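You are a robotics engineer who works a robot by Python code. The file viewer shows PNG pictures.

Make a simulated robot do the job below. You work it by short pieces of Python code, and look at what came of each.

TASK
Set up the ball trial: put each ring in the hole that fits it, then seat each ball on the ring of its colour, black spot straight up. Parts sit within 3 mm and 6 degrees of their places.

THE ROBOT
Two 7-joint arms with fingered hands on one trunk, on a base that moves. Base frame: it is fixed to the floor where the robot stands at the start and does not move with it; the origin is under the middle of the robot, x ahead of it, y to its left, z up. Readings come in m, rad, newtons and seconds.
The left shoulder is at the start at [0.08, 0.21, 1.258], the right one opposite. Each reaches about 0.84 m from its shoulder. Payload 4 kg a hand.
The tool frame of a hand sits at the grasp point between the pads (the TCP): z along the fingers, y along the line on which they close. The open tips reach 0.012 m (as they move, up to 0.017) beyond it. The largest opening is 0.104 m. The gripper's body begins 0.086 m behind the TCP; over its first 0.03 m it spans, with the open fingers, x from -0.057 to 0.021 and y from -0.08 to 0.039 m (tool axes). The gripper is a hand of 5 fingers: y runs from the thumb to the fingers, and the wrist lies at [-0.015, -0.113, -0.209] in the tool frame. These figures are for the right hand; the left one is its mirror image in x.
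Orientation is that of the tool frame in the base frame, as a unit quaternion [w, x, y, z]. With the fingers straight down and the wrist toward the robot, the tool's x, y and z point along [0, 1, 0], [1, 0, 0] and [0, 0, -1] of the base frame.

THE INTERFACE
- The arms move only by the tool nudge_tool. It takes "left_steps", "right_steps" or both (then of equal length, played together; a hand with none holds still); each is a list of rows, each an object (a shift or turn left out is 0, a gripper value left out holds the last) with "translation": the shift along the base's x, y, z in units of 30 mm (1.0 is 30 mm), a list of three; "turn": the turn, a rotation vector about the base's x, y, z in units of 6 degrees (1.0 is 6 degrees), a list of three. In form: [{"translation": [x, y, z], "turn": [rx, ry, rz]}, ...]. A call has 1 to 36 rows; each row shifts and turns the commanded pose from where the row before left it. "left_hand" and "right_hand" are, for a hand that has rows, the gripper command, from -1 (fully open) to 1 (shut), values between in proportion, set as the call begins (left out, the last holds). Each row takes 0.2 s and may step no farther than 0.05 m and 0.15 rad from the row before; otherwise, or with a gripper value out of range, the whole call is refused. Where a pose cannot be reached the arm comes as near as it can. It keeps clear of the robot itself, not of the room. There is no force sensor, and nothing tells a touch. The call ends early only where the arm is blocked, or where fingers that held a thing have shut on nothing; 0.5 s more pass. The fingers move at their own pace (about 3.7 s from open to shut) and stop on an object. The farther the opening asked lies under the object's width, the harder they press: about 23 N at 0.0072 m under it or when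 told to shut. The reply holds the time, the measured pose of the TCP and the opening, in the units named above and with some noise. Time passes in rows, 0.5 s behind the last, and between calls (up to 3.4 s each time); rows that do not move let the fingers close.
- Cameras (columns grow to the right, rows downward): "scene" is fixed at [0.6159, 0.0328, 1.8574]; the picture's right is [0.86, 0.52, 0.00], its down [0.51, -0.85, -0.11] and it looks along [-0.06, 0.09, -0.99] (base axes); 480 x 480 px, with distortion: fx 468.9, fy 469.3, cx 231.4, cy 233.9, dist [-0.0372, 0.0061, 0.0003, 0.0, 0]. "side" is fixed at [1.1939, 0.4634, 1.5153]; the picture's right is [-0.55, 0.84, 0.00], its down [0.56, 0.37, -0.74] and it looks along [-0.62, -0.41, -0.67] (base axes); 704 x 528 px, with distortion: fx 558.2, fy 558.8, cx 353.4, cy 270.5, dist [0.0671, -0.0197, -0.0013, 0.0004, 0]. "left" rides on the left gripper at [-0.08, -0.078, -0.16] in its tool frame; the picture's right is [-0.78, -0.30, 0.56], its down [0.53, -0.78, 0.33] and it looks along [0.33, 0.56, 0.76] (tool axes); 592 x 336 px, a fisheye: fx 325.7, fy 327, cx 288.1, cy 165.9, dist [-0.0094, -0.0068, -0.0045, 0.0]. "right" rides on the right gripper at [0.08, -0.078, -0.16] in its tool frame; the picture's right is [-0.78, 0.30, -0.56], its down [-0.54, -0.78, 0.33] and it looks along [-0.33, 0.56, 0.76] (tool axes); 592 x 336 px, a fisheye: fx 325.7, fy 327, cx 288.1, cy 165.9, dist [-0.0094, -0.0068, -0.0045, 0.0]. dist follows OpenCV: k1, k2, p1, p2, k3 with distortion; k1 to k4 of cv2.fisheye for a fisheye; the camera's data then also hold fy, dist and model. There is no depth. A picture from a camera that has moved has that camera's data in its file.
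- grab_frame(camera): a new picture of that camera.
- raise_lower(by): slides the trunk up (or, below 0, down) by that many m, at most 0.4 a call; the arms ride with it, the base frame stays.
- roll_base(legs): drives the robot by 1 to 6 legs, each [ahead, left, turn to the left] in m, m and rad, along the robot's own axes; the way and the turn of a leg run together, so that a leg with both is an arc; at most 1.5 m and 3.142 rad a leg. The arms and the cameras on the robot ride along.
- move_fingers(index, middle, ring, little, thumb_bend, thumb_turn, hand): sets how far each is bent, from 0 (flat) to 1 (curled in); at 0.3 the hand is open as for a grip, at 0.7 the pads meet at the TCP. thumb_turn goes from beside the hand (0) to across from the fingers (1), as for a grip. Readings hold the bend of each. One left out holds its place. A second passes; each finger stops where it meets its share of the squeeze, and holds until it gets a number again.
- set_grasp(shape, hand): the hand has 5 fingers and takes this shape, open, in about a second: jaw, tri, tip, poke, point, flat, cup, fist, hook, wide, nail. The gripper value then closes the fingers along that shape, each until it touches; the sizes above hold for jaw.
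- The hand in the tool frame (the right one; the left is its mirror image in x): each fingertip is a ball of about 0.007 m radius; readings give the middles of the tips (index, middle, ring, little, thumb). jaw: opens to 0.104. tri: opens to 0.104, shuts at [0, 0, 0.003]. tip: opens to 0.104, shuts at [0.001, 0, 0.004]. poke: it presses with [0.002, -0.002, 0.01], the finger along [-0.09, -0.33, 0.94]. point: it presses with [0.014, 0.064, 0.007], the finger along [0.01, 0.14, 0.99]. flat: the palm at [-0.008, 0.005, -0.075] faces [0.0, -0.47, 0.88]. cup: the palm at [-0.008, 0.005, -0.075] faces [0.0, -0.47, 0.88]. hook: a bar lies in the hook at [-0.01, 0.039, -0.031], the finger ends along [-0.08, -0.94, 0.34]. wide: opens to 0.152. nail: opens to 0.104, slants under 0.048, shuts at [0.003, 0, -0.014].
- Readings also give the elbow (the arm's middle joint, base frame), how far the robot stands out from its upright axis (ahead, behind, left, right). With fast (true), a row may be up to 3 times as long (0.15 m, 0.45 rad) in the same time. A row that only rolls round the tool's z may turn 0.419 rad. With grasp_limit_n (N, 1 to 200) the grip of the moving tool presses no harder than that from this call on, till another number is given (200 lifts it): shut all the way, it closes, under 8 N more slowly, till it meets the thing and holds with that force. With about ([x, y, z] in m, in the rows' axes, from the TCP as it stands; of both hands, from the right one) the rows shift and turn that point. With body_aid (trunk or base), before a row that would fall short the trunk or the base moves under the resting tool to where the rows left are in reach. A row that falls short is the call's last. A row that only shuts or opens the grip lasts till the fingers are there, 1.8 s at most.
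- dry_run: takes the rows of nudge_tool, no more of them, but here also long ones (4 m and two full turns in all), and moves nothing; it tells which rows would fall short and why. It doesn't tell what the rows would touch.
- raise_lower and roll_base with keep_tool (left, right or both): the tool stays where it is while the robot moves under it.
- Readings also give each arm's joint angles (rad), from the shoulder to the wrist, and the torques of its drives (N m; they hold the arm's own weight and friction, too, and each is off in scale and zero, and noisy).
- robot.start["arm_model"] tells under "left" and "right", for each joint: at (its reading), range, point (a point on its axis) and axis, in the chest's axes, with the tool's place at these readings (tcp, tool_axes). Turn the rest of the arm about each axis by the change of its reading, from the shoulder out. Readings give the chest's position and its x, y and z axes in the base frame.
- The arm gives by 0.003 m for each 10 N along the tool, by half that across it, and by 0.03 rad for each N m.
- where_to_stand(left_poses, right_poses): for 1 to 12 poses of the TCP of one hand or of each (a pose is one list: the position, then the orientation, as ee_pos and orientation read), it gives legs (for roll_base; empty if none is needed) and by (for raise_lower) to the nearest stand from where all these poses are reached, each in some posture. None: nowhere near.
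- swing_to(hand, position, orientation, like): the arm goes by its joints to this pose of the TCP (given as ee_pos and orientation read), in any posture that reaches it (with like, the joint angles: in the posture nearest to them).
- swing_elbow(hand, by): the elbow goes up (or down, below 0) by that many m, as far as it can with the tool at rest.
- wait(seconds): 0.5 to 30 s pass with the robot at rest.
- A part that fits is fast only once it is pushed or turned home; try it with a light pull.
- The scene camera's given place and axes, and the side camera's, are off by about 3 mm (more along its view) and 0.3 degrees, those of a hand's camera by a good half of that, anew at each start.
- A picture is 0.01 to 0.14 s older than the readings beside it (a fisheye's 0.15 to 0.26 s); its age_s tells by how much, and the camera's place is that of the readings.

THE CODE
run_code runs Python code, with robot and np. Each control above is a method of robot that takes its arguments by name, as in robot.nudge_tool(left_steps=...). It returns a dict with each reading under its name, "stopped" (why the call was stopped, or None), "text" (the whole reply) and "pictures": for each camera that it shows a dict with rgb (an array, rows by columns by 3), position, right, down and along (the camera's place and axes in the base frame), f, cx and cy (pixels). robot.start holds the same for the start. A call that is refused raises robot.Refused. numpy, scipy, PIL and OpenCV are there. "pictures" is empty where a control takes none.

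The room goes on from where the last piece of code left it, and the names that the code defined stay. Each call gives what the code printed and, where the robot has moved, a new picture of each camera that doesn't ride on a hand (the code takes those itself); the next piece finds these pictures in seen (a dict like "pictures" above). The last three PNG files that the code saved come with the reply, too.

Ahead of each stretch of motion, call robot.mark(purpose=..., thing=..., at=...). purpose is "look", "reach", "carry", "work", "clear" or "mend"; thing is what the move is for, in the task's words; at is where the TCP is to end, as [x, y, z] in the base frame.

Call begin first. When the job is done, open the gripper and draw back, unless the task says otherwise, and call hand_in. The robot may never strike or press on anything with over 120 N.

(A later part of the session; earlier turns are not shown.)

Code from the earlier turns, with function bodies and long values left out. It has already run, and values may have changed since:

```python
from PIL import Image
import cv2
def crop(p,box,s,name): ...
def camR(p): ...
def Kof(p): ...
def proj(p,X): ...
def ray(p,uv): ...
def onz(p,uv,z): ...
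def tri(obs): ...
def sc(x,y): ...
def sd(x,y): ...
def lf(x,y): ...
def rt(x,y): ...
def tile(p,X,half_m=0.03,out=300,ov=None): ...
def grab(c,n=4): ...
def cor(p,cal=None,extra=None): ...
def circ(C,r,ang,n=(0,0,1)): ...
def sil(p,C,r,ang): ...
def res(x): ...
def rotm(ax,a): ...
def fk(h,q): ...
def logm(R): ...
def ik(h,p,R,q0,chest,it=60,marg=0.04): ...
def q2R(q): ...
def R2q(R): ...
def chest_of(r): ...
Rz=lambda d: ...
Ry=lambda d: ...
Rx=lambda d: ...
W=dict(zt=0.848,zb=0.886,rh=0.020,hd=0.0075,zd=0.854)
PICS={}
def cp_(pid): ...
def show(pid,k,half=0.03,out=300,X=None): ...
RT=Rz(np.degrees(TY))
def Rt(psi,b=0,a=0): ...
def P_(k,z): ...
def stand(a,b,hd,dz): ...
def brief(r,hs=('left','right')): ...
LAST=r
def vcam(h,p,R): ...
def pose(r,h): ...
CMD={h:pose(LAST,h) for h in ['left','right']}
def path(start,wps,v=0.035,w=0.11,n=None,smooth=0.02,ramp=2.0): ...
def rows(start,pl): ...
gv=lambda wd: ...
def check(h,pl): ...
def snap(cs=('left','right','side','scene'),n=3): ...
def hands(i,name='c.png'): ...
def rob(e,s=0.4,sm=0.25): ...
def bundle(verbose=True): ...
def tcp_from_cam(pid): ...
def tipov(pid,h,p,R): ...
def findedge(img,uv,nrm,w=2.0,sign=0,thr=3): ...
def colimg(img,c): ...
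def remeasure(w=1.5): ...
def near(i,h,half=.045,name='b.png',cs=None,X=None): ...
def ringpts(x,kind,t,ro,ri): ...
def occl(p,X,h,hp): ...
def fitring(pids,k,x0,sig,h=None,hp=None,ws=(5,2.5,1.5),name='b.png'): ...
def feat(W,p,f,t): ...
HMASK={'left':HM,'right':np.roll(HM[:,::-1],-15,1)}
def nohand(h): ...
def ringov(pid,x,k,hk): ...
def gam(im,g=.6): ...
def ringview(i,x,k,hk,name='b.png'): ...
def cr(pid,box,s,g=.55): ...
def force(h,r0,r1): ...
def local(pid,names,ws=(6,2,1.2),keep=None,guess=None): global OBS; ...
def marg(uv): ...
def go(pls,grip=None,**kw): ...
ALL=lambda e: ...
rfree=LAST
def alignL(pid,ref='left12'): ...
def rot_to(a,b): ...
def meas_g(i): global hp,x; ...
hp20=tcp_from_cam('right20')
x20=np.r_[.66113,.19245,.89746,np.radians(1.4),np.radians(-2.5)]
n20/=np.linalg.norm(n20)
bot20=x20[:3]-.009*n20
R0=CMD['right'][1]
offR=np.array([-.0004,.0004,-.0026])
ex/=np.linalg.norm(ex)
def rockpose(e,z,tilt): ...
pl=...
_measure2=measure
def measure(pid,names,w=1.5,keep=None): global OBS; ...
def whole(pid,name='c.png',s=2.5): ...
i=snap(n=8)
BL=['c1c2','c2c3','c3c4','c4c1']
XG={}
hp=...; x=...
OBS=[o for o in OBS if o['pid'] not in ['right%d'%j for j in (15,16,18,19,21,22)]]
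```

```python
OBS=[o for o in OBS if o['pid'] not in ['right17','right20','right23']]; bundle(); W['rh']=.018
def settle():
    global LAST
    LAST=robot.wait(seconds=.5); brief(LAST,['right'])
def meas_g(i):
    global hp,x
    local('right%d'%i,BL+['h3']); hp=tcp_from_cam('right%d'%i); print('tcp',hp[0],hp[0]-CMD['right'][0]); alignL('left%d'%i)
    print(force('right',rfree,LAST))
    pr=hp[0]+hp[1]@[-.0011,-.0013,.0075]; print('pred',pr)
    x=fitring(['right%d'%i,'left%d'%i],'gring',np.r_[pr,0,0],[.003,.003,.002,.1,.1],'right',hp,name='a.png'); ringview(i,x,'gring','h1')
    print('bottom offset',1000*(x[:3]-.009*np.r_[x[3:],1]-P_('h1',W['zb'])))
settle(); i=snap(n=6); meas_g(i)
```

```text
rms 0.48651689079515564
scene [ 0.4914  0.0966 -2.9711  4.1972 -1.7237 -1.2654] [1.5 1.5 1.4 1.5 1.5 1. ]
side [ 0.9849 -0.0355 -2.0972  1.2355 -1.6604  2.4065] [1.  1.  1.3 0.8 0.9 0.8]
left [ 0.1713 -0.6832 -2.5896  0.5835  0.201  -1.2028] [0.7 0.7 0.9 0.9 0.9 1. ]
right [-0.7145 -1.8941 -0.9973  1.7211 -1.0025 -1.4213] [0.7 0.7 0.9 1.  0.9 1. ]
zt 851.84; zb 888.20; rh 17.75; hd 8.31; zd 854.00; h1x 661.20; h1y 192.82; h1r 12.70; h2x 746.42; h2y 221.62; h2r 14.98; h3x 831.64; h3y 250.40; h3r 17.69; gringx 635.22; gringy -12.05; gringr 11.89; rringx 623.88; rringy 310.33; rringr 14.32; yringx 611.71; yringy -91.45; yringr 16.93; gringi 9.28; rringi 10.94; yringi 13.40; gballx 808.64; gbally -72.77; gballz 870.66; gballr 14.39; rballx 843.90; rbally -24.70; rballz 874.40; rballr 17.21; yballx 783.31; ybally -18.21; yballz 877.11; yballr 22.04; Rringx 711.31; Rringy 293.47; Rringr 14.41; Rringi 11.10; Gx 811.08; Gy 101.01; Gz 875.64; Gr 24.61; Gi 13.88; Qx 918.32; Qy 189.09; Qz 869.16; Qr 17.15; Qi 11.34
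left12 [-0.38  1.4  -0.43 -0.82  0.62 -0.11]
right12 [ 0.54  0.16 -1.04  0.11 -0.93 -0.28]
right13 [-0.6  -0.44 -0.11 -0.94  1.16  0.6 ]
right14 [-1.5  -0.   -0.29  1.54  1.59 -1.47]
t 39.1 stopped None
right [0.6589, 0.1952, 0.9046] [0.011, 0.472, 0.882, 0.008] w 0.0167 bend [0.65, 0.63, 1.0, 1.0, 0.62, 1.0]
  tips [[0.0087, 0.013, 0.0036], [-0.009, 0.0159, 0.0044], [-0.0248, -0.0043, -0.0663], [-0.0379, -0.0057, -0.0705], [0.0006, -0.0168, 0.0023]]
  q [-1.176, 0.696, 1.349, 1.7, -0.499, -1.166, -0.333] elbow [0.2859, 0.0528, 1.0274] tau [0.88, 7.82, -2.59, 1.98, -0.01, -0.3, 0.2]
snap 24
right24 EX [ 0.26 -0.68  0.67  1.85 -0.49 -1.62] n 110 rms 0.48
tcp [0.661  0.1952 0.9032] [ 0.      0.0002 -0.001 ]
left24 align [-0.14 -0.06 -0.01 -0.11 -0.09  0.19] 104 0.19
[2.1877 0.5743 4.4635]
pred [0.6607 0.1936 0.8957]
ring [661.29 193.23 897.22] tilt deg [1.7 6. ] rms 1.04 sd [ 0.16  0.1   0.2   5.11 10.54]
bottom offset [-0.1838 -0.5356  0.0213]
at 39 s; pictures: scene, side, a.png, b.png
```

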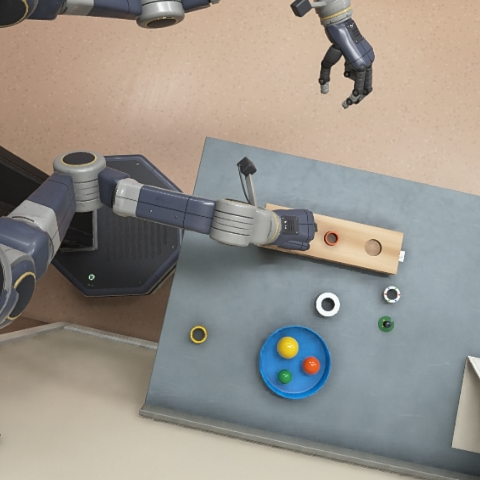

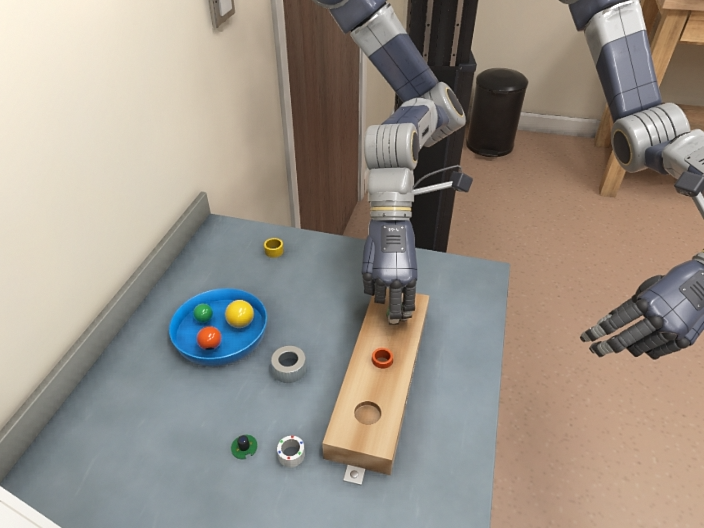

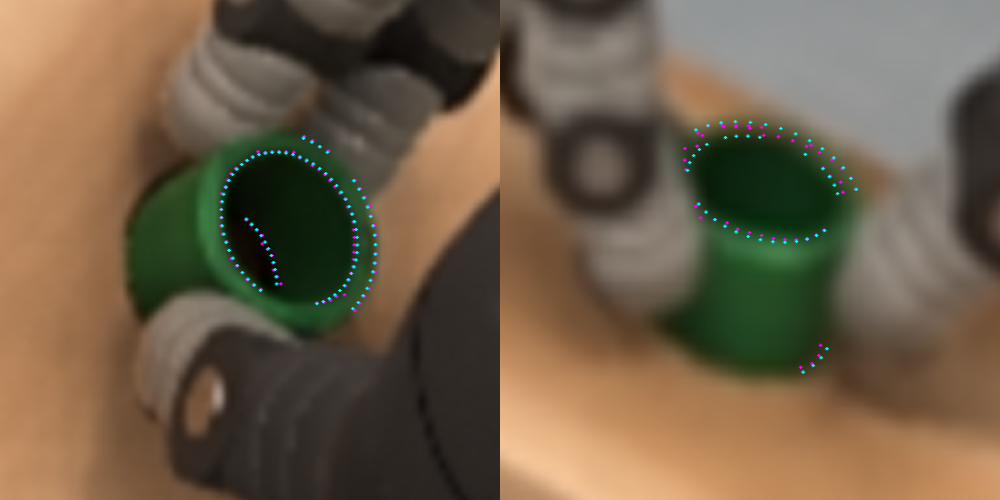

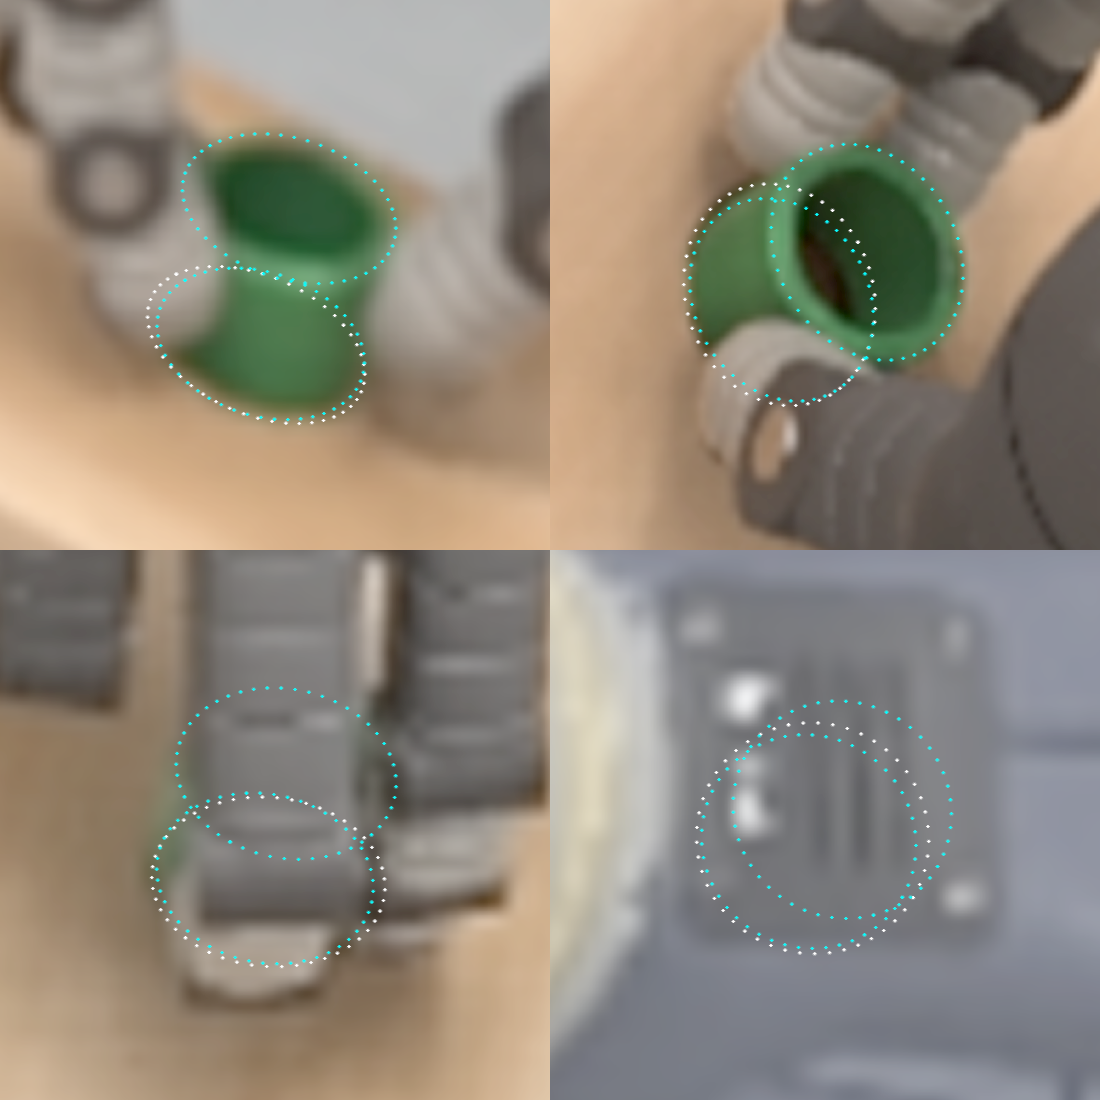

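```python
p0,R0=CMD['right']; d=np.array([.0013,.0005,0])
go({'right':[(p0+d*.3+[0,0,.002],R0),(p0+d+[0,0,.0023],R0)]}); settle(); i=snap(n=6); meas_g(i)
```

```text
right err mm [-1.8 -1.3 -2.9] deg [-0.09 -0.03 -0.14]
t 39.7 stopped None
right [0.6605, 0.1942, 0.9036] [0.01, 0.472, 0.882, 0.007] w 0.0167 bend [0.65, 0.63, 1.0, 1.0, 0.62, 1.0]
  tips [[0.0087, 0.013, 0.0036], [-0.0092, 0.0148, 0.0035], [-0.0248, -0.0043, -0.0663], [-0.0379, -0.0057, -0.0705], [0.0011, -0.0171, 0.0022]]
  q [-1.169, 0.7, 1.346, 1.696, -0.503, -1.169, -0.335] elbow [0.2863, 0.0507, 1.025] tau [1.85, 9.42, -3.79, 2.3, 0.03, 0.41, 0.22]
t 40.2 stopped None
right [0.6606, 0.1943, 0.9037] [0.011, 0.472, 0.882, 0.006] w 0.0167 bend [0.65, 0.63, 1.0, 1.0, 0.62, 1.0]
  tips [[0.0087, 0.013, 0.0036], [-0.0092, 0.0148, 0.0035], [-0.0248, -0.0043, -0.0663], [-0.0379, -0.0057, -0.0705], [0.0011, -0.0171, 0.0022]]
  q [-1.169, 0.7, 1.346, 1.695, -0.503, -1.169, -0.335] elbow [0.2863, 0.0507, 1.025] tau [1.6, 8.71, -3.61, 2.72, 0.09, 0.54, 0.24]
snap 25
right25 EX [-0.04 -0.08  1.05  2.29 -1.01 -0.98] n 110 rms 0.56
tcp [0.6615 0.1949 0.9041] [-0.0008 -0.0006 -0.0025]
left25 align [ 0.05 -0.17 -0.21 -0.23  0.08 -0.01] 102 0.26
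[-0.6072 -0.5099  2.0876]
pred [0.6612 0.1933 0.8965]
ring [661.51 192.93 897.48] tilt deg [1.8 4.2] rms 1.04 sd [ 0.15  0.1   0.19  5.58 10.32]
bottom offset [ 0.0171 -0.5498  0.2729]
at 40 s; pictures: scene, side, a.png, b.png
```

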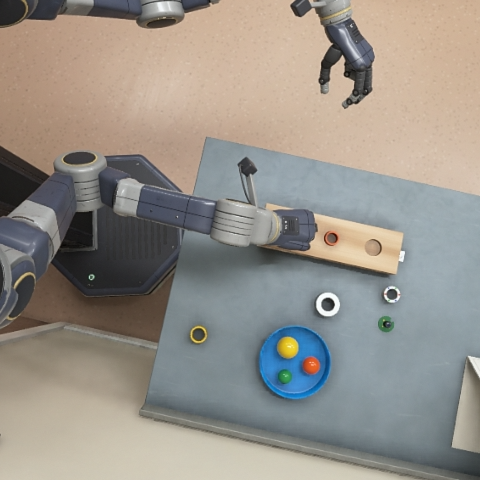

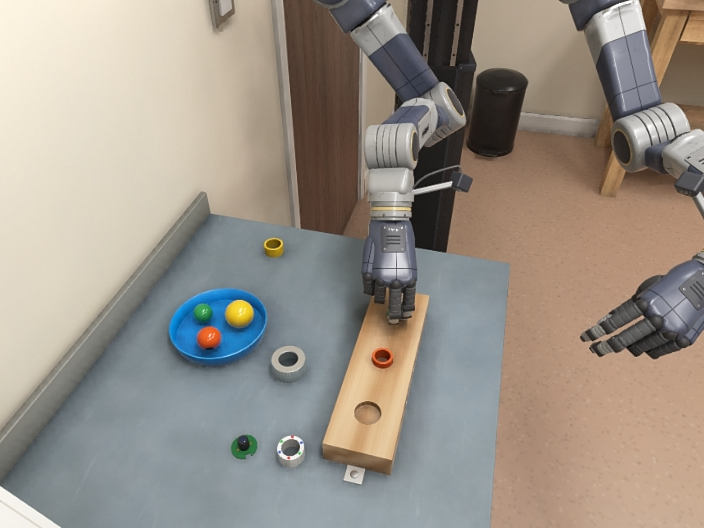

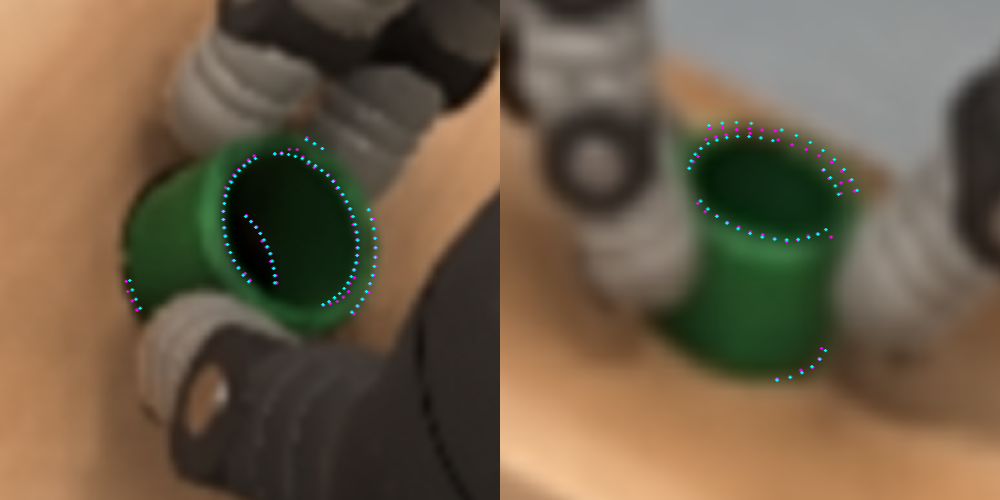

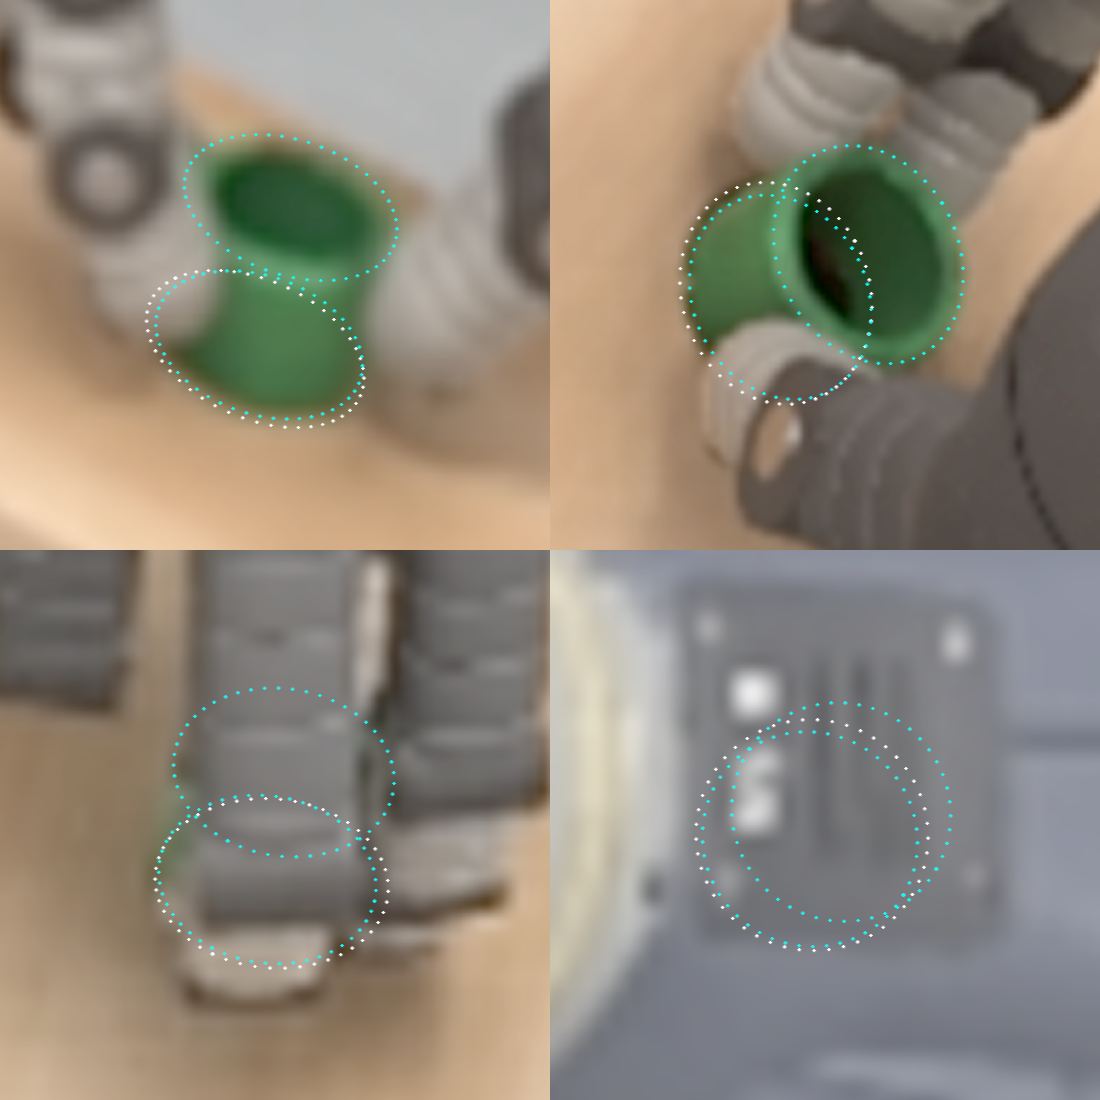

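```python
p0,R0=CMD['right']
go({'right':[(p0+[0,.0004,.0013],R0)]}); settle(); i=snap(n=6); meas_g(i)
```

```text
right err mm [-0.3 -0.6 -3.9] deg [-0.24 -0.07 -0.14]
t 40.6 stopped None
right [0.662, 0.1953, 0.9039] [0.011, 0.472, 0.882, 0.006] w 0.0165 bend [0.65, 0.64, 1.0, 1.0, 0.62, 1.0]
  tips [[0.0098, 0.0118, 0.0042], [-0.0092, 0.0148, 0.0035], [-0.0248, -0.0043, -0.0663], [-0.0379, -0.0057, -0.0705], [0.0008, -0.0178, 0.0029]]
  q [-1.166, 0.702, 1.342, 1.695, -0.504, -1.171, -0.335] elbow [0.2871, 0.0528, 1.0237] tau [1.37, 9.85, -4.02, 3.5, 0.12, 0.71, 0.21]
t 41.1 stopped None
right [0.6619, 0.1953, 0.9044] [0.011, 0.472, 0.882, 0.006] w 0.0165 bend [0.65, 0.64, 1.0, 1.0, 0.62, 1.0]
  tips [[0.0098, 0.0118, 0.0042], [-0.0092, 0.0148, 0.0035], [-0.0248, -0.0043, -0.0663], [-0.0379, -0.0057, -0.0705], [0.0008, -0.0178, 0.0029]]
  q [-1.166, 0.702, 1.342, 1.695, -0.504, -1.171, -0.335] elbow [0.2847, 0.0558, 1.0237] tau [1.52, 8.98, -4.03, 3.54, 0.15, 0.7, 0.24]
snap 26
right26 EX [-0.06 -0.09  0.02  1.58 -0.09 -1.11] n 109 rms 0.44
tcp [0.6622 0.1952 0.9052] [-0.     -0.0006 -0.0026]
left26 align [-0.06 -0.3  -0.16 -0.11  0.22 -0.16] 102 0.26
[-0.1476 -0.0698 -0.2398]
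pred [0.6619 0.1936 0.8977]
ring [661.96 193.52 898.34] tilt deg [0.4 2.7] rms 1.15 sd [0.15 0.08 0.19 5.67 8.1 ]
bottom offset [0.6887 0.2877 1.137 ]
at 41 s; pictures: scene, side, a.png, b.png
```

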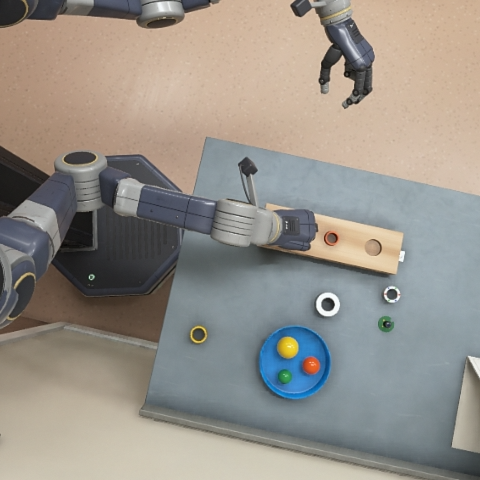

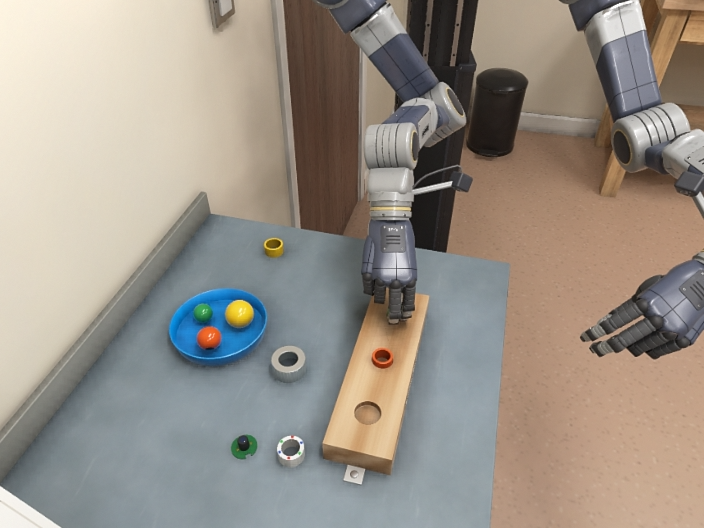

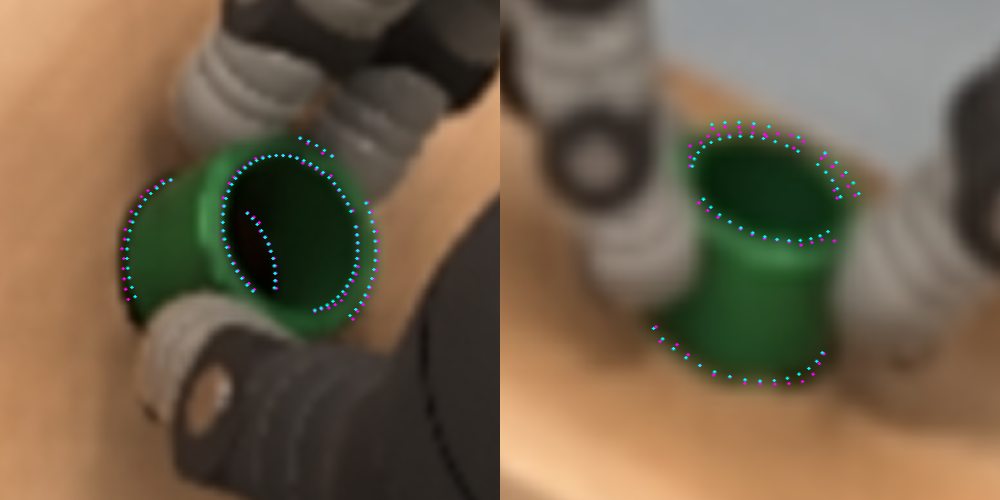

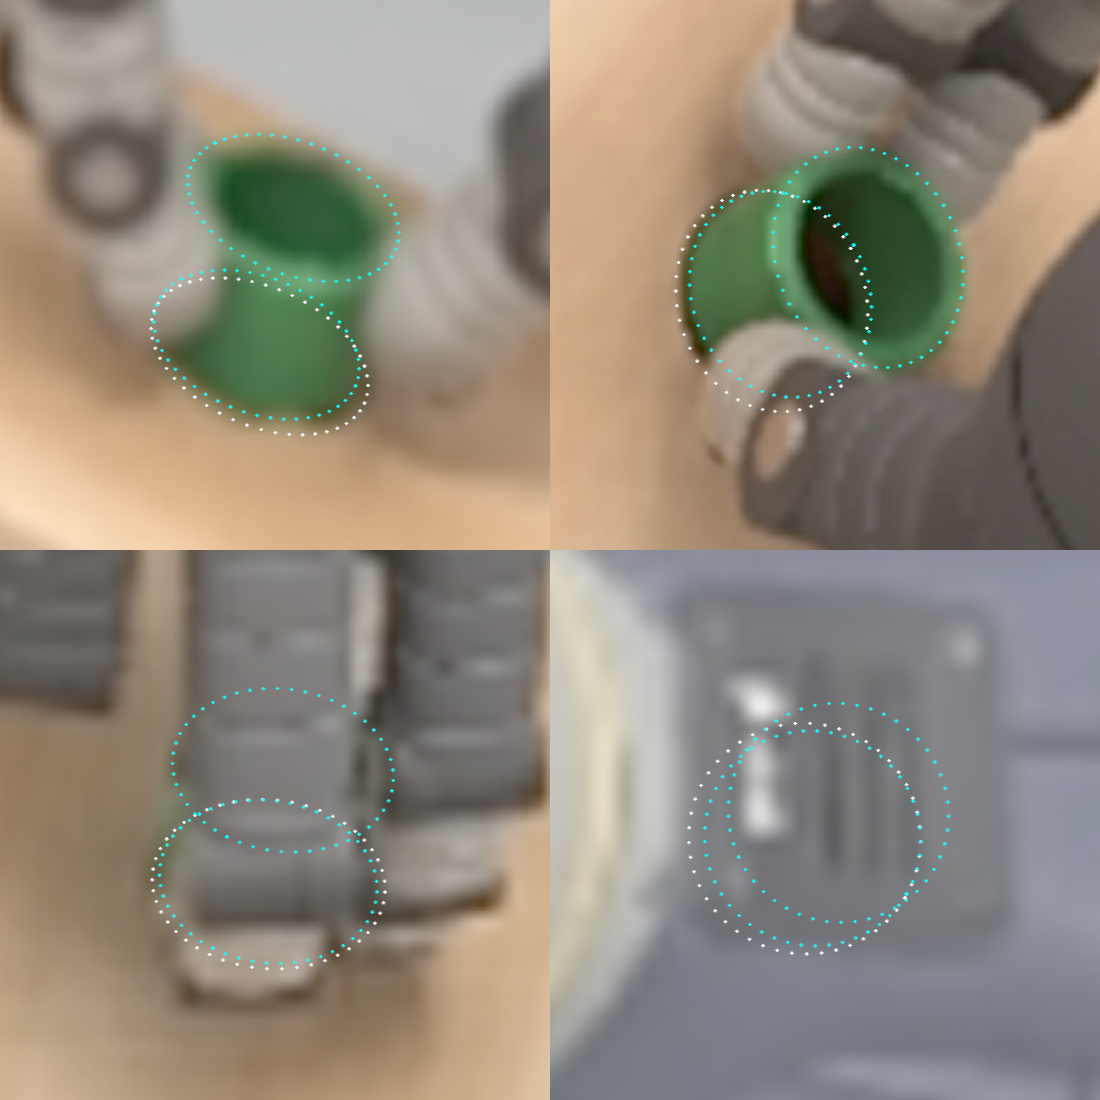

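```python
p0,R0=CMD['right']; d=np.array([-.0005,-.0001,0])
robot.mark(purpose='carry',thing='green ring',at=(p0+d+offR-[0,0,.004]).tolist())
go({'right':[(p0+d+[0,0,-.0003],R0),(p0+d+[0,0,-.0012],R0),(p0+d+[0,0,-.0024],R0),(p0+d+[0,0,-.0036],R0)]}); settle(); i=snap(n=6); meas_g(i)
```

```text
right err mm [-0.6 -0.5 -2.3] deg [-0.2  -0.23 -0.14]
t 42.4 stopped None
right [0.6612, 0.1953, 0.9019] [0.012, 0.472, 0.882, 0.007] w 0.0165 bend [0.66, 0.64, 1.0, 1.0, 0.62, 1.0]
  tips [[0.0098, 0.0118, 0.0042], [-0.0092, 0.0148, 0.0035], [-0.0248, -0.0043, -0.0663], [-0.0379, -0.0057, -0.0705], [0.0008, -0.0178, 0.0029]]
  q [-1.175, 0.693, 1.349, 1.693, -0.499, -1.162, -0.33] elbow [0.2882, 0.0502, 1.0253] tau [1.7, 9.06, -3.64, 3.1, 0.22, 0.65, 0.23]
t 42.9 stopped None
right [0.6612, 0.1952, 0.9017] [0.012, 0.472, 0.882, 0.007] w 0.0165 bend [0.66, 0.64, 1.0, 1.0, 0.62, 1.0]
  tips [[0.0098, 0.0118, 0.0042], [-0.0092, 0.0148, 0.0035], [-0.0248, -0.0043, -0.0663], [-0.0379, -0.0057, -0.0705], [0.0008, -0.0178, 0.0029]]
  q [-1.175, 0.693, 1.349, 1.693, -0.499, -1.162, -0.33] elbow [0.2882, 0.0502, 1.0253] tau [1.55, 9.36, -3.96, 3.27, 0.12, 0.62, 0.26]
snap 27
right27 EX [-0.77 -1.04  0.09  1.87  0.08 -1.94] n 112 rms 0.51
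tcp [0.6614 0.1952 0.9014] [-0.0004 -0.0006 -0.0028]
left27 align [-0.04 -0.26 -0.03 -0.06  0.14 -0.11] 104 0.24
[-0.0359 -0.1096  0.0811]
pred [0.6611 0.1936 0.8939]
ring [661.2  193.16 894.5 ] tilt deg [0.8 4.5] rms 0.72 sd [0.13 0.1  0.16 5.4  9.99]
bottom offset [-0.1398 -0.3634 -2.7071]
at 43 s; pictures: scene, side, a.png, b.png
```

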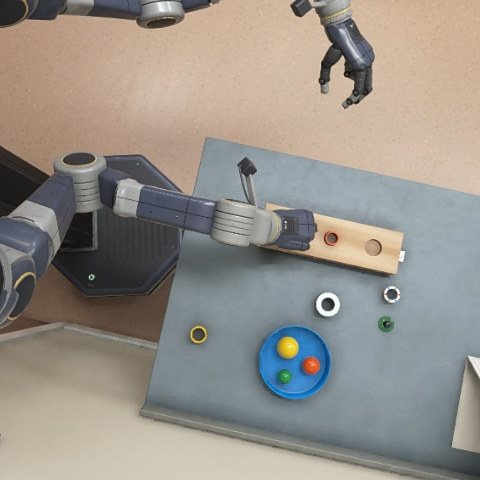

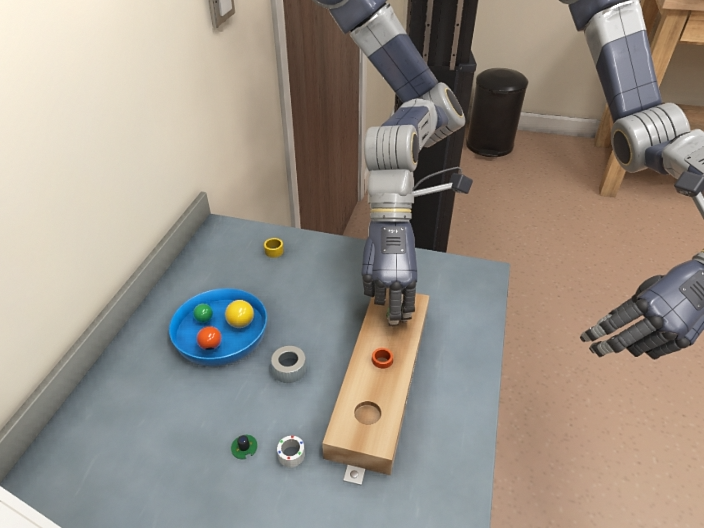

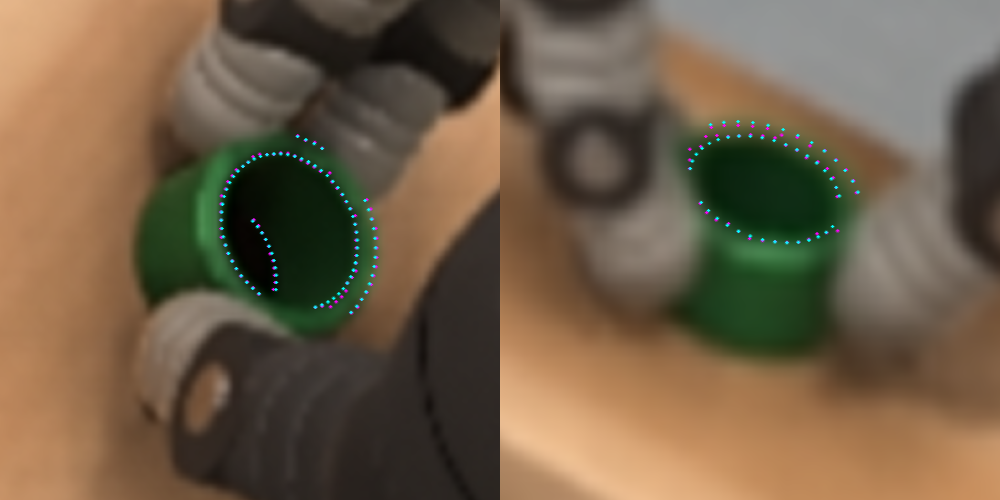

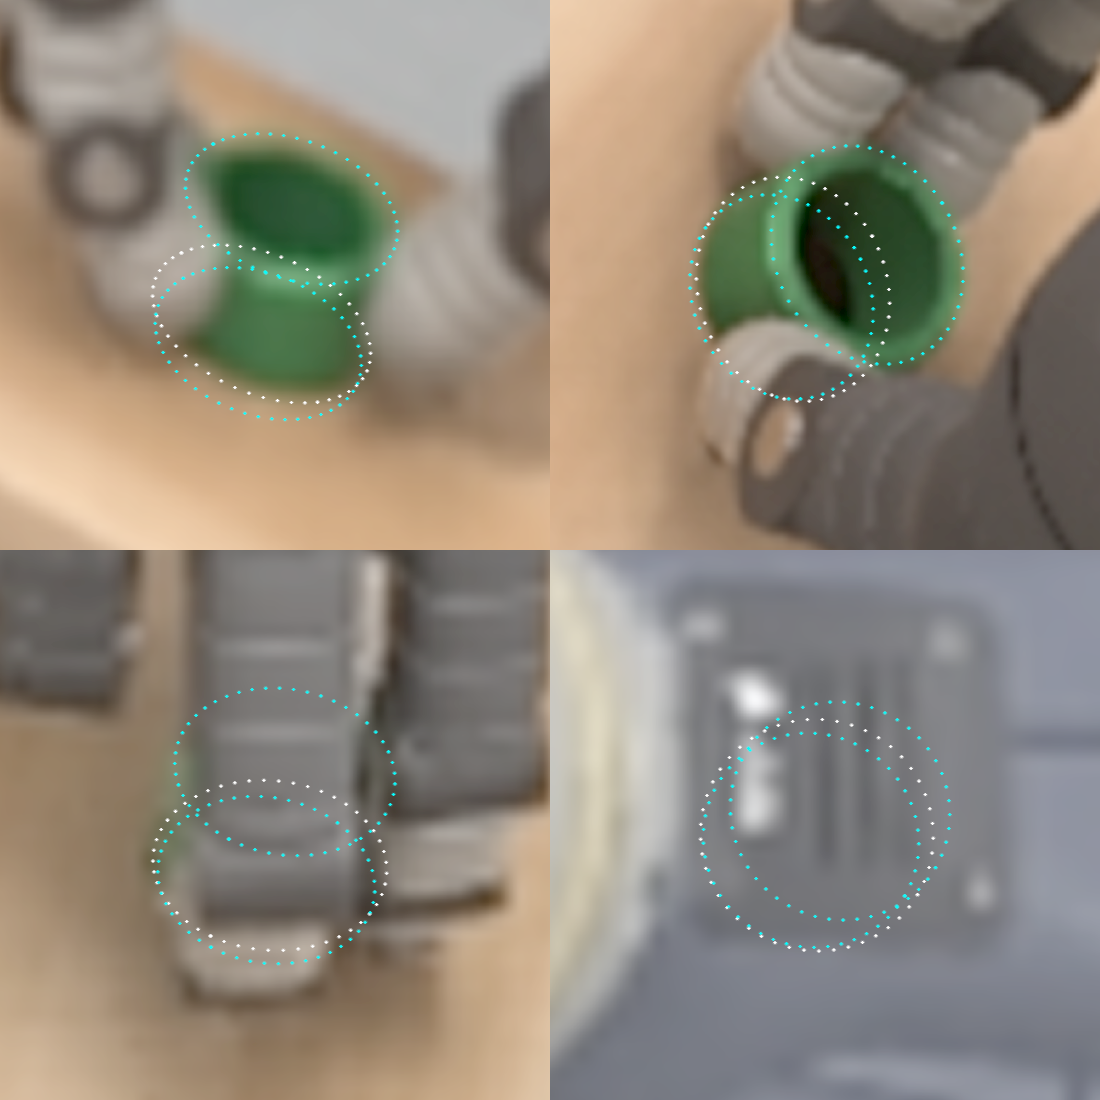

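```python
robot.mark(purpose='clear',thing='green ring',at=(CMD['right'][0]+offR).tolist())
go({'right':[CMD['right']]},{'right':gv(.050)})
i=snap(); alignL('left%d'%i); near(i,'right',half=.035,X=P_('h1',.892))
pl=path(CMD['right'],[(CMD['right'][0]+[0,0,.035],CMD['right'][1],.02),(P_('yring',.93),Rt(5)),(P_('yring',.898)-offR,Rt(5),.02)]); check('right',pl)
print([(p@RT).round(3).tolist() for p,_ in pl])
```

```text
right err mm [-0.5 -0.6 -2.4] deg [-0.2  -0.23 -0.14]
t 44.6 stopped None
right [0.6613, 0.1952, 0.9018] [0.012, 0.472, 0.882, 0.007] w 0.0497 bend [0.51, 0.51, 0.96, 0.97, 0.5, 1.0]
  tips [[0.009, 0.0319, 0.0031], [-0.0094, 0.0322, 0.0036], [-0.0253, -0.0078, -0.056], [-0.0353, -0.0088, -0.0629], [0.0002, -0.033, 0.004]]
  q [-1.175, 0.693, 1.349, 1.693, -0.499, -1.162, -0.33] elbow [0.2882, 0.0502, 1.0253] tau [1.17, 9.32, -3.92, 3.17, 0.13, 0.62, 0.26]
snap 28
left28 align [-0.01 -0.22  0.   -0.14  0.17 -0.03] 100 0.24
right 14 rows; ik worst 0.0002 q [-1.29  0.46  2.25  2.23  0.15 -1.51 -0.89] elbow min b,z -0.106 0.986
every row is in reach
[[0.69, -0.027, 0.909], [0.689, -0.027, 0.923], [0.684, -0.037, 0.935], [0.671, -0.061, 0.938], [0.655, -0.091, 0.937], [0.638, -0.121, 0.936], [0.622, -0.151, 0.935], [0.606, -0.18, 0.934], [0.59, -0.21, 0.933], [0.574, -0.239, 0.932], [0.559, -0.267, 0.929], [0.551, -0.281, 0.918], [0.55, -0.283, 0.905], [0.55, -0.283, 0.901]]
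at 45 s; pictures: scene, side, b.png
```

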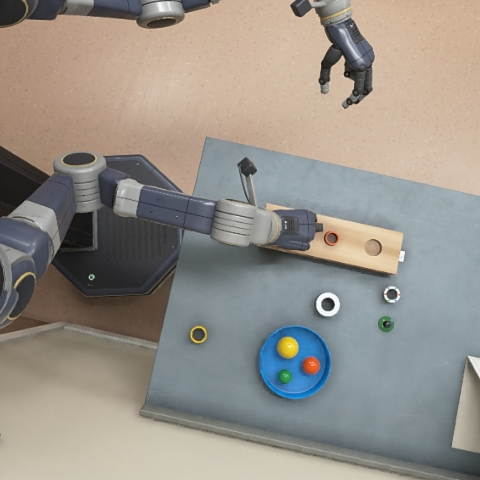

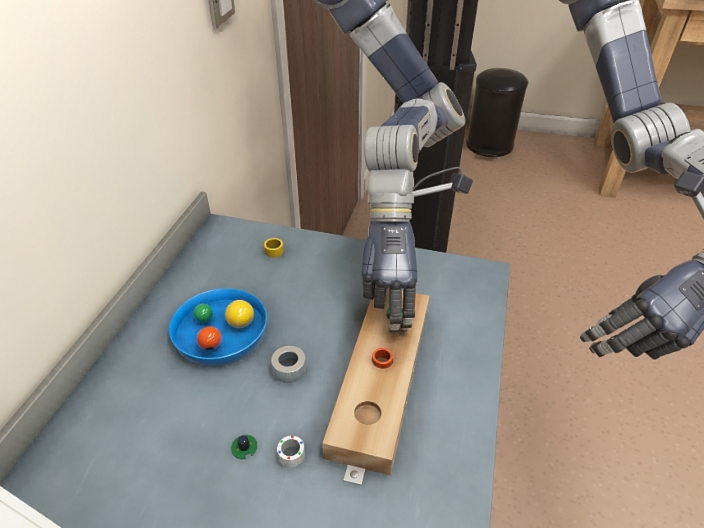

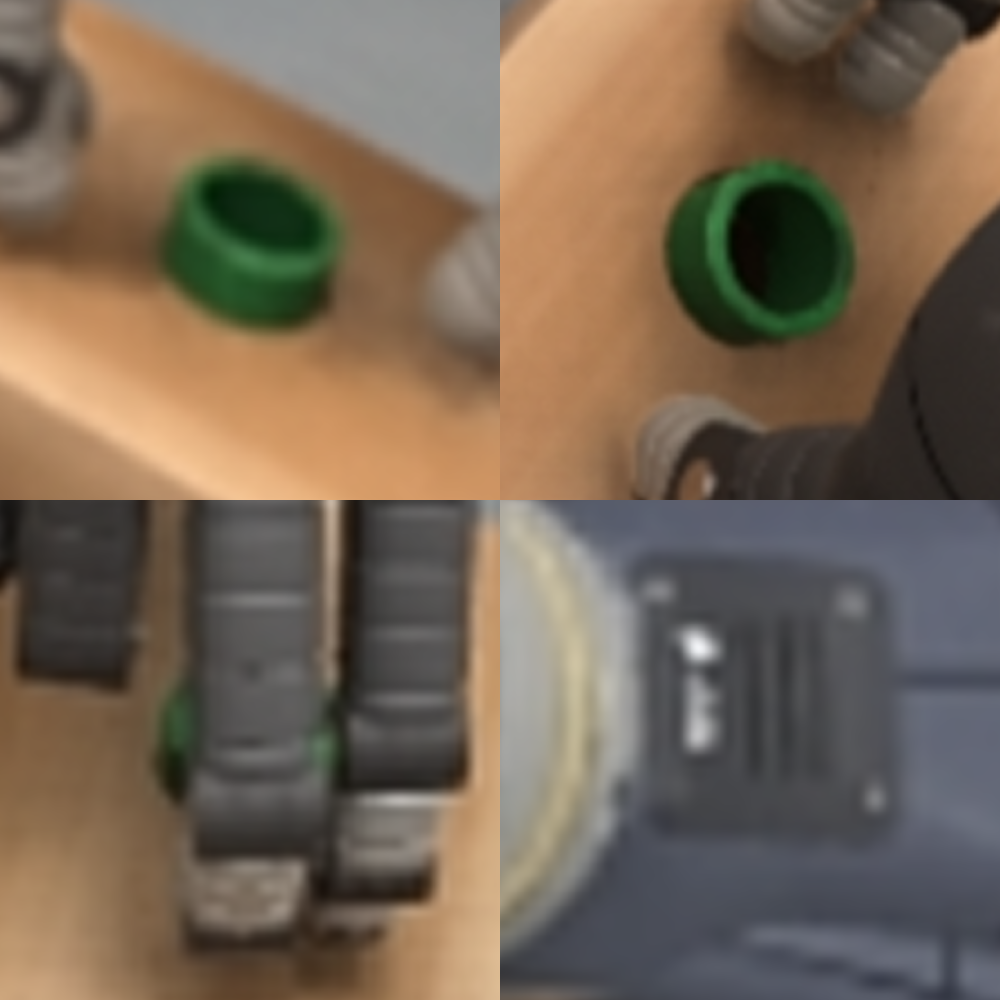

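```python
def B_(k): return np.array([W[k+'x'],W[k+'y'],W[k+'z']])
for psi in (5,-5,-15,-25):
    uv=proj(vcam('right',P_('yring',.87),Rt(psi)),[B_('yball'),B_('gball'),B_('G')]); print(psi,uv.round().tolist(),nohand('right')(uv))
R=Rt(-5)
pl=path(CMD['right'],[(CMD['right'][0]+[0,0,.035],CMD['right'][1],.02),(P_('yring',.93),R),(P_('yring',.898)-offR,R,.02)]); check('right',pl)
robot.mark(purpose='reach',thing='yellow ring',at=P_('yring',.869).tolist())
go({'right':pl+[pl[-1]]}); i=snap(); hands(i)
```

```text
5 [[348.0, 48.0], [386.0, 90.0], [289.0, -40.0]] [ True  True  True]
-5 [[321.0, 27.0], [364.0, 64.0], [250.0, -58.0]] [ True  True  True]
-15 [[292.0, 10.0], [339.0, 41.0], [207.0, -71.0]] [ True  True  True]
-25 [[260.0, -4.0], [312.0, 20.0], [161.0, -78.0]] [ True  True  True]
right 14 rows; ik worst 0.0002 q [-1.4   0.52  2.29  2.25  0.03 -1.38 -0.72] elbow min b,z -0.091 0.994
every row is in reach
right err mm [-1.7  0.7 -2.8] deg [ 0.07  0.09 -0.21]
t 48.5 stopped None
right [0.6104, -0.0911, 0.8978] [-0.001, 0.619, 0.785, 0.0] w 0.0497 bend [0.51, 0.51, 0.95, 0.96, 0.5, 1.0]
  tips [[0.009, 0.0319, 0.0031], [-0.0094, 0.0322, 0.0036], [-0.0251, -0.0075, -0.0554], [-0.0357, -0.008, -0.0626], [0.0002, -0.033, 0.004]]
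  q [-1.386, 0.552, 2.307, 2.257, 0.031, -1.367, -0.757] elbow [0.261, 0.0193, 1.0107] tau [1.18, 3.12, -2.11, 3.98, 0.39, 0.44, 0.22]
snap 29
at 49 s; pictures: scene, side, c.png
```

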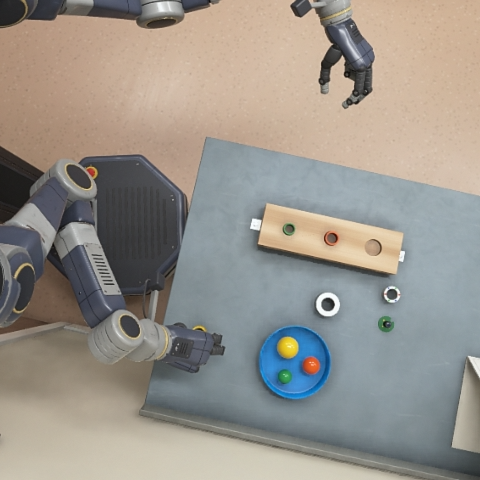

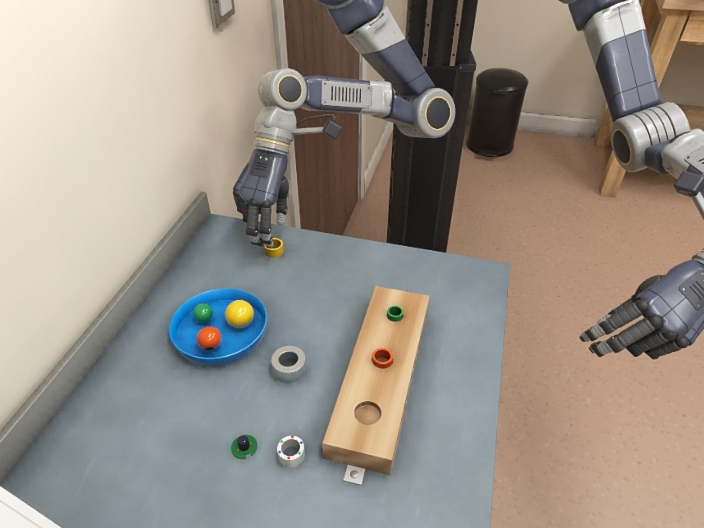

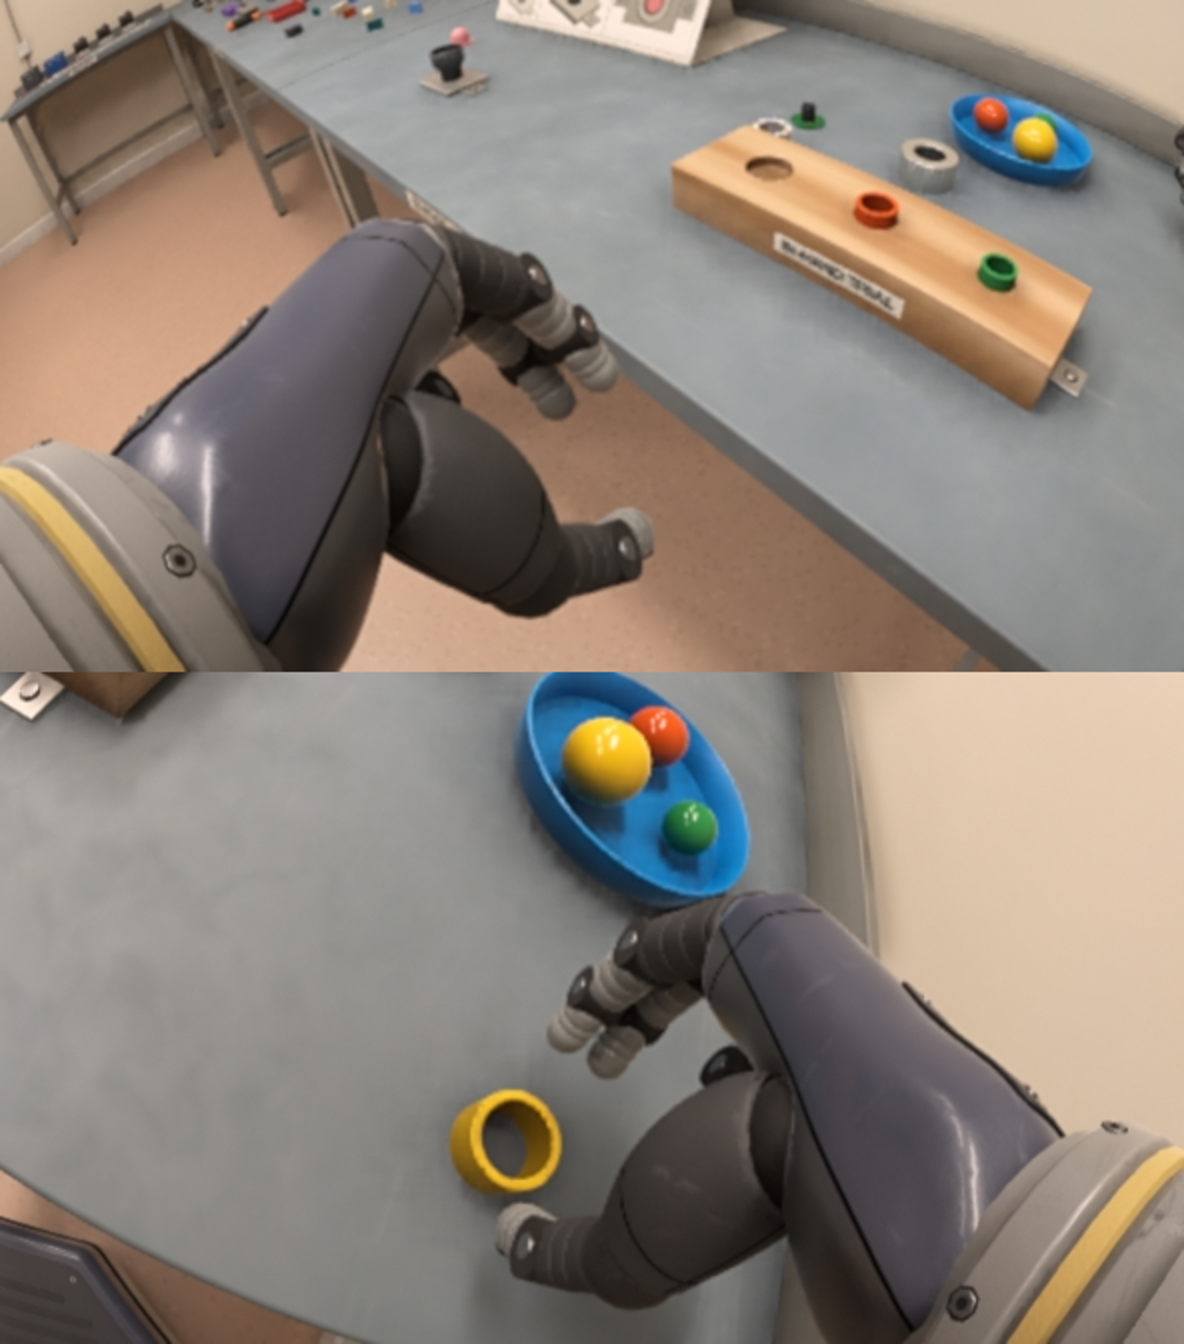

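```python
OBS=[o for o in OBS if o['pid'] not in ['right25','right27','right14']]
local('right29',['yring','yball','gball'],keep=ALL); bundle(); W['rh']=.018
hp=tcp_from_cam('right29'); o_=hp[0]-CMD['right'][0]; print('tcp',hp[0],o_)
assert np.linalg.norm(o_-offR)<.003
R=Rt(-5); tgt=P_('yring',W['zt']+.017)-R@[-.0005,-.0005,0]
go({'right':path(CMD['right'],[(tgt-o_,R)],v=.015)})
go({'right':[CMD['right']]},{'right':1},grasp_limit_n=8)
i=snap(n=6)
local('right%d'%i,['yball','gball']); hp=tcp_from_cam('right%d'%i); print('tcp',hp[0],hp[0]-CMD['right'][0])
x=fitring(['right%d'%i],'yring',np.r_[P_('yring',W['zt']+.009),0,0],[.003,.003,.0001,.05,.05],'right',hp,name='a.png')
inh=(x[:3]-hp[0])@hp[1]; print('in hand',inh,np.r_[x[3:],1]@hp[1])
Image.fromarray(np.vstack([np.hstack([gam(tile(cp_(c),B_(k),.03,400),.7) for k in ['gball','rball','yball']]) for c in ['right%d'%i,'left12','left11']])).save('b.png')
```

```text
right29 EX [-0.02  1.39  1.3   0.43 -1.32 -0.04] n 232 rms 0.92
rms 0.4927339624342711
scene [ 0.5665  0.1428 -2.6372  4.1917 -1.7745 -0.7565] [1.5 1.5 1.4 1.5 1.5 1. ]
side [ 1.2264  0.1215 -1.9097  1.1682 -1.3907  2.7896] [1.  1.  1.3 0.8 0.9 0.8]
left [ 0.1883 -0.704  -2.485   0.8252  0.3992 -0.8714] [0.7 0.6 0.8 0.9 0.9 0.9]
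right [-0.5719 -1.9673 -0.6549  1.7909 -1.1938 -1.1856] [0.7 0.6 0.9 1.  0.9 0.9]
zt 851.90; zb 888.20; rh 17.68; hd 8.29; zd 854.00; h1x 661.27; h1y 192.87; h1r 12.70; h2x 746.44; h2y 221.71; h2r 14.97; h3x 831.62; h3y 250.52; h3r 17.67; gringx 635.39; gringy -11.93; gringr 11.89; rringx 623.89; rringy 310.34; rringr 14.32; yringx 611.92; yringy -91.32; yringr 17.03; gringi 9.28; rringi 10.93; yringi 13.47; gballx 808.77; gbally -72.53; gballz 870.57; gballr 14.42; rballx 844.01; rbally -24.48; rballz 874.39; rballr 17.20; yballx 783.45; ybally -18.00; yballz 877.18; yballr 21.97; Rringx 711.31; Rringy 293.51; Rringr 14.41; Rringi 11.10; Gx 811.14; Gy 101.18; Gz 875.63; Gr 24.60; Gi 13.88; Qx 918.31; Qy 189.27; Qz 869.16; Qr 17.14; Qi 11.34
right13 [-0.69 -0.55 -0.14 -1.18  1.32  0.71]
right24 [-0.03 -0.54  0.4   1.08 -0.59 -1.63]
right26 [-0.31  0.02 -0.23  0.98 -0.13 -1.13]
right29 [-0.04  0.73  0.65  2.27 -0.41  0.1 ]
tcp [ 0.611  -0.0926  0.8982] [-0.0011 -0.0007 -0.0024]
right err mm [-0.9  0.5 -0.8] deg [ 0.07  0.09 -0.21]
t 49.8 stopped None
right [0.6125, -0.0895, 0.8705] [-0.001, 0.619, 0.785, 0.0] w 0.0497 bend [0.51, 0.51, 0.95, 0.96, 0.5, 1.0]
  tips [[0.009, 0.0319, 0.0031], [-0.0094, 0.0322, 0.0036], [-0.0251, -0.0075, -0.0554], [-0.0357, -0.008, -0.0626], [0.0002, -0.033, 0.004]]
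  q [-1.421, 0.578, 2.382, 2.178, 0.065, -1.258, -0.801] elbow [0.2531, 0.0209, 1.0158] tau [1.04, 3.45, -2.1, 4.55, 0.45, 0.46, 0.19]
right err mm [-0.9  0.5 -0.5] deg [-0.09  0.07 -0.21]
t 51.7 stopped None
right [0.6125, -0.0895, 0.8708] [0.0, 0.619, 0.785, -0.001] w 0.0277 bend [0.62, 0.6, 0.99, 1.0, 0.57, 1.0]
  tips [[0.0089, 0.0172, 0.0036], [-0.0085, 0.0198, 0.0042], [-0.0247, -0.0068, -0.0614], [-0.0357, -0.0072, -0.0663], [-0.0001, -0.0238, 0.0025]]
  q [-1.421, 0.578, 2.382, 2.178, 0.065, -1.258, -0.801] elbow [0.2531, 0.0209, 1.0158] tau [1.37, 3.01, -1.94, 3.94, 0.45, 0.35, 0.26]
snap 30
right30 EX [-0.88  0.04 -0.65  0.4  -0.18  0.29] n 118 rms 1.07
tcp [ 0.6126 -0.0895  0.8696] [-0.0008  0.0005 -0.0017]
ring [610.74 -91.5  860.94] tilt deg [0.2 0.3] rms 0.66 sd [0.08 0.06 0.1  5.47 5.11]
in hand [-0.0015 -0.0023  0.0087] [ 0.0043  0.0057 -1.    ]
at 52 s; pictures: scene, side, a.png, b.png
```

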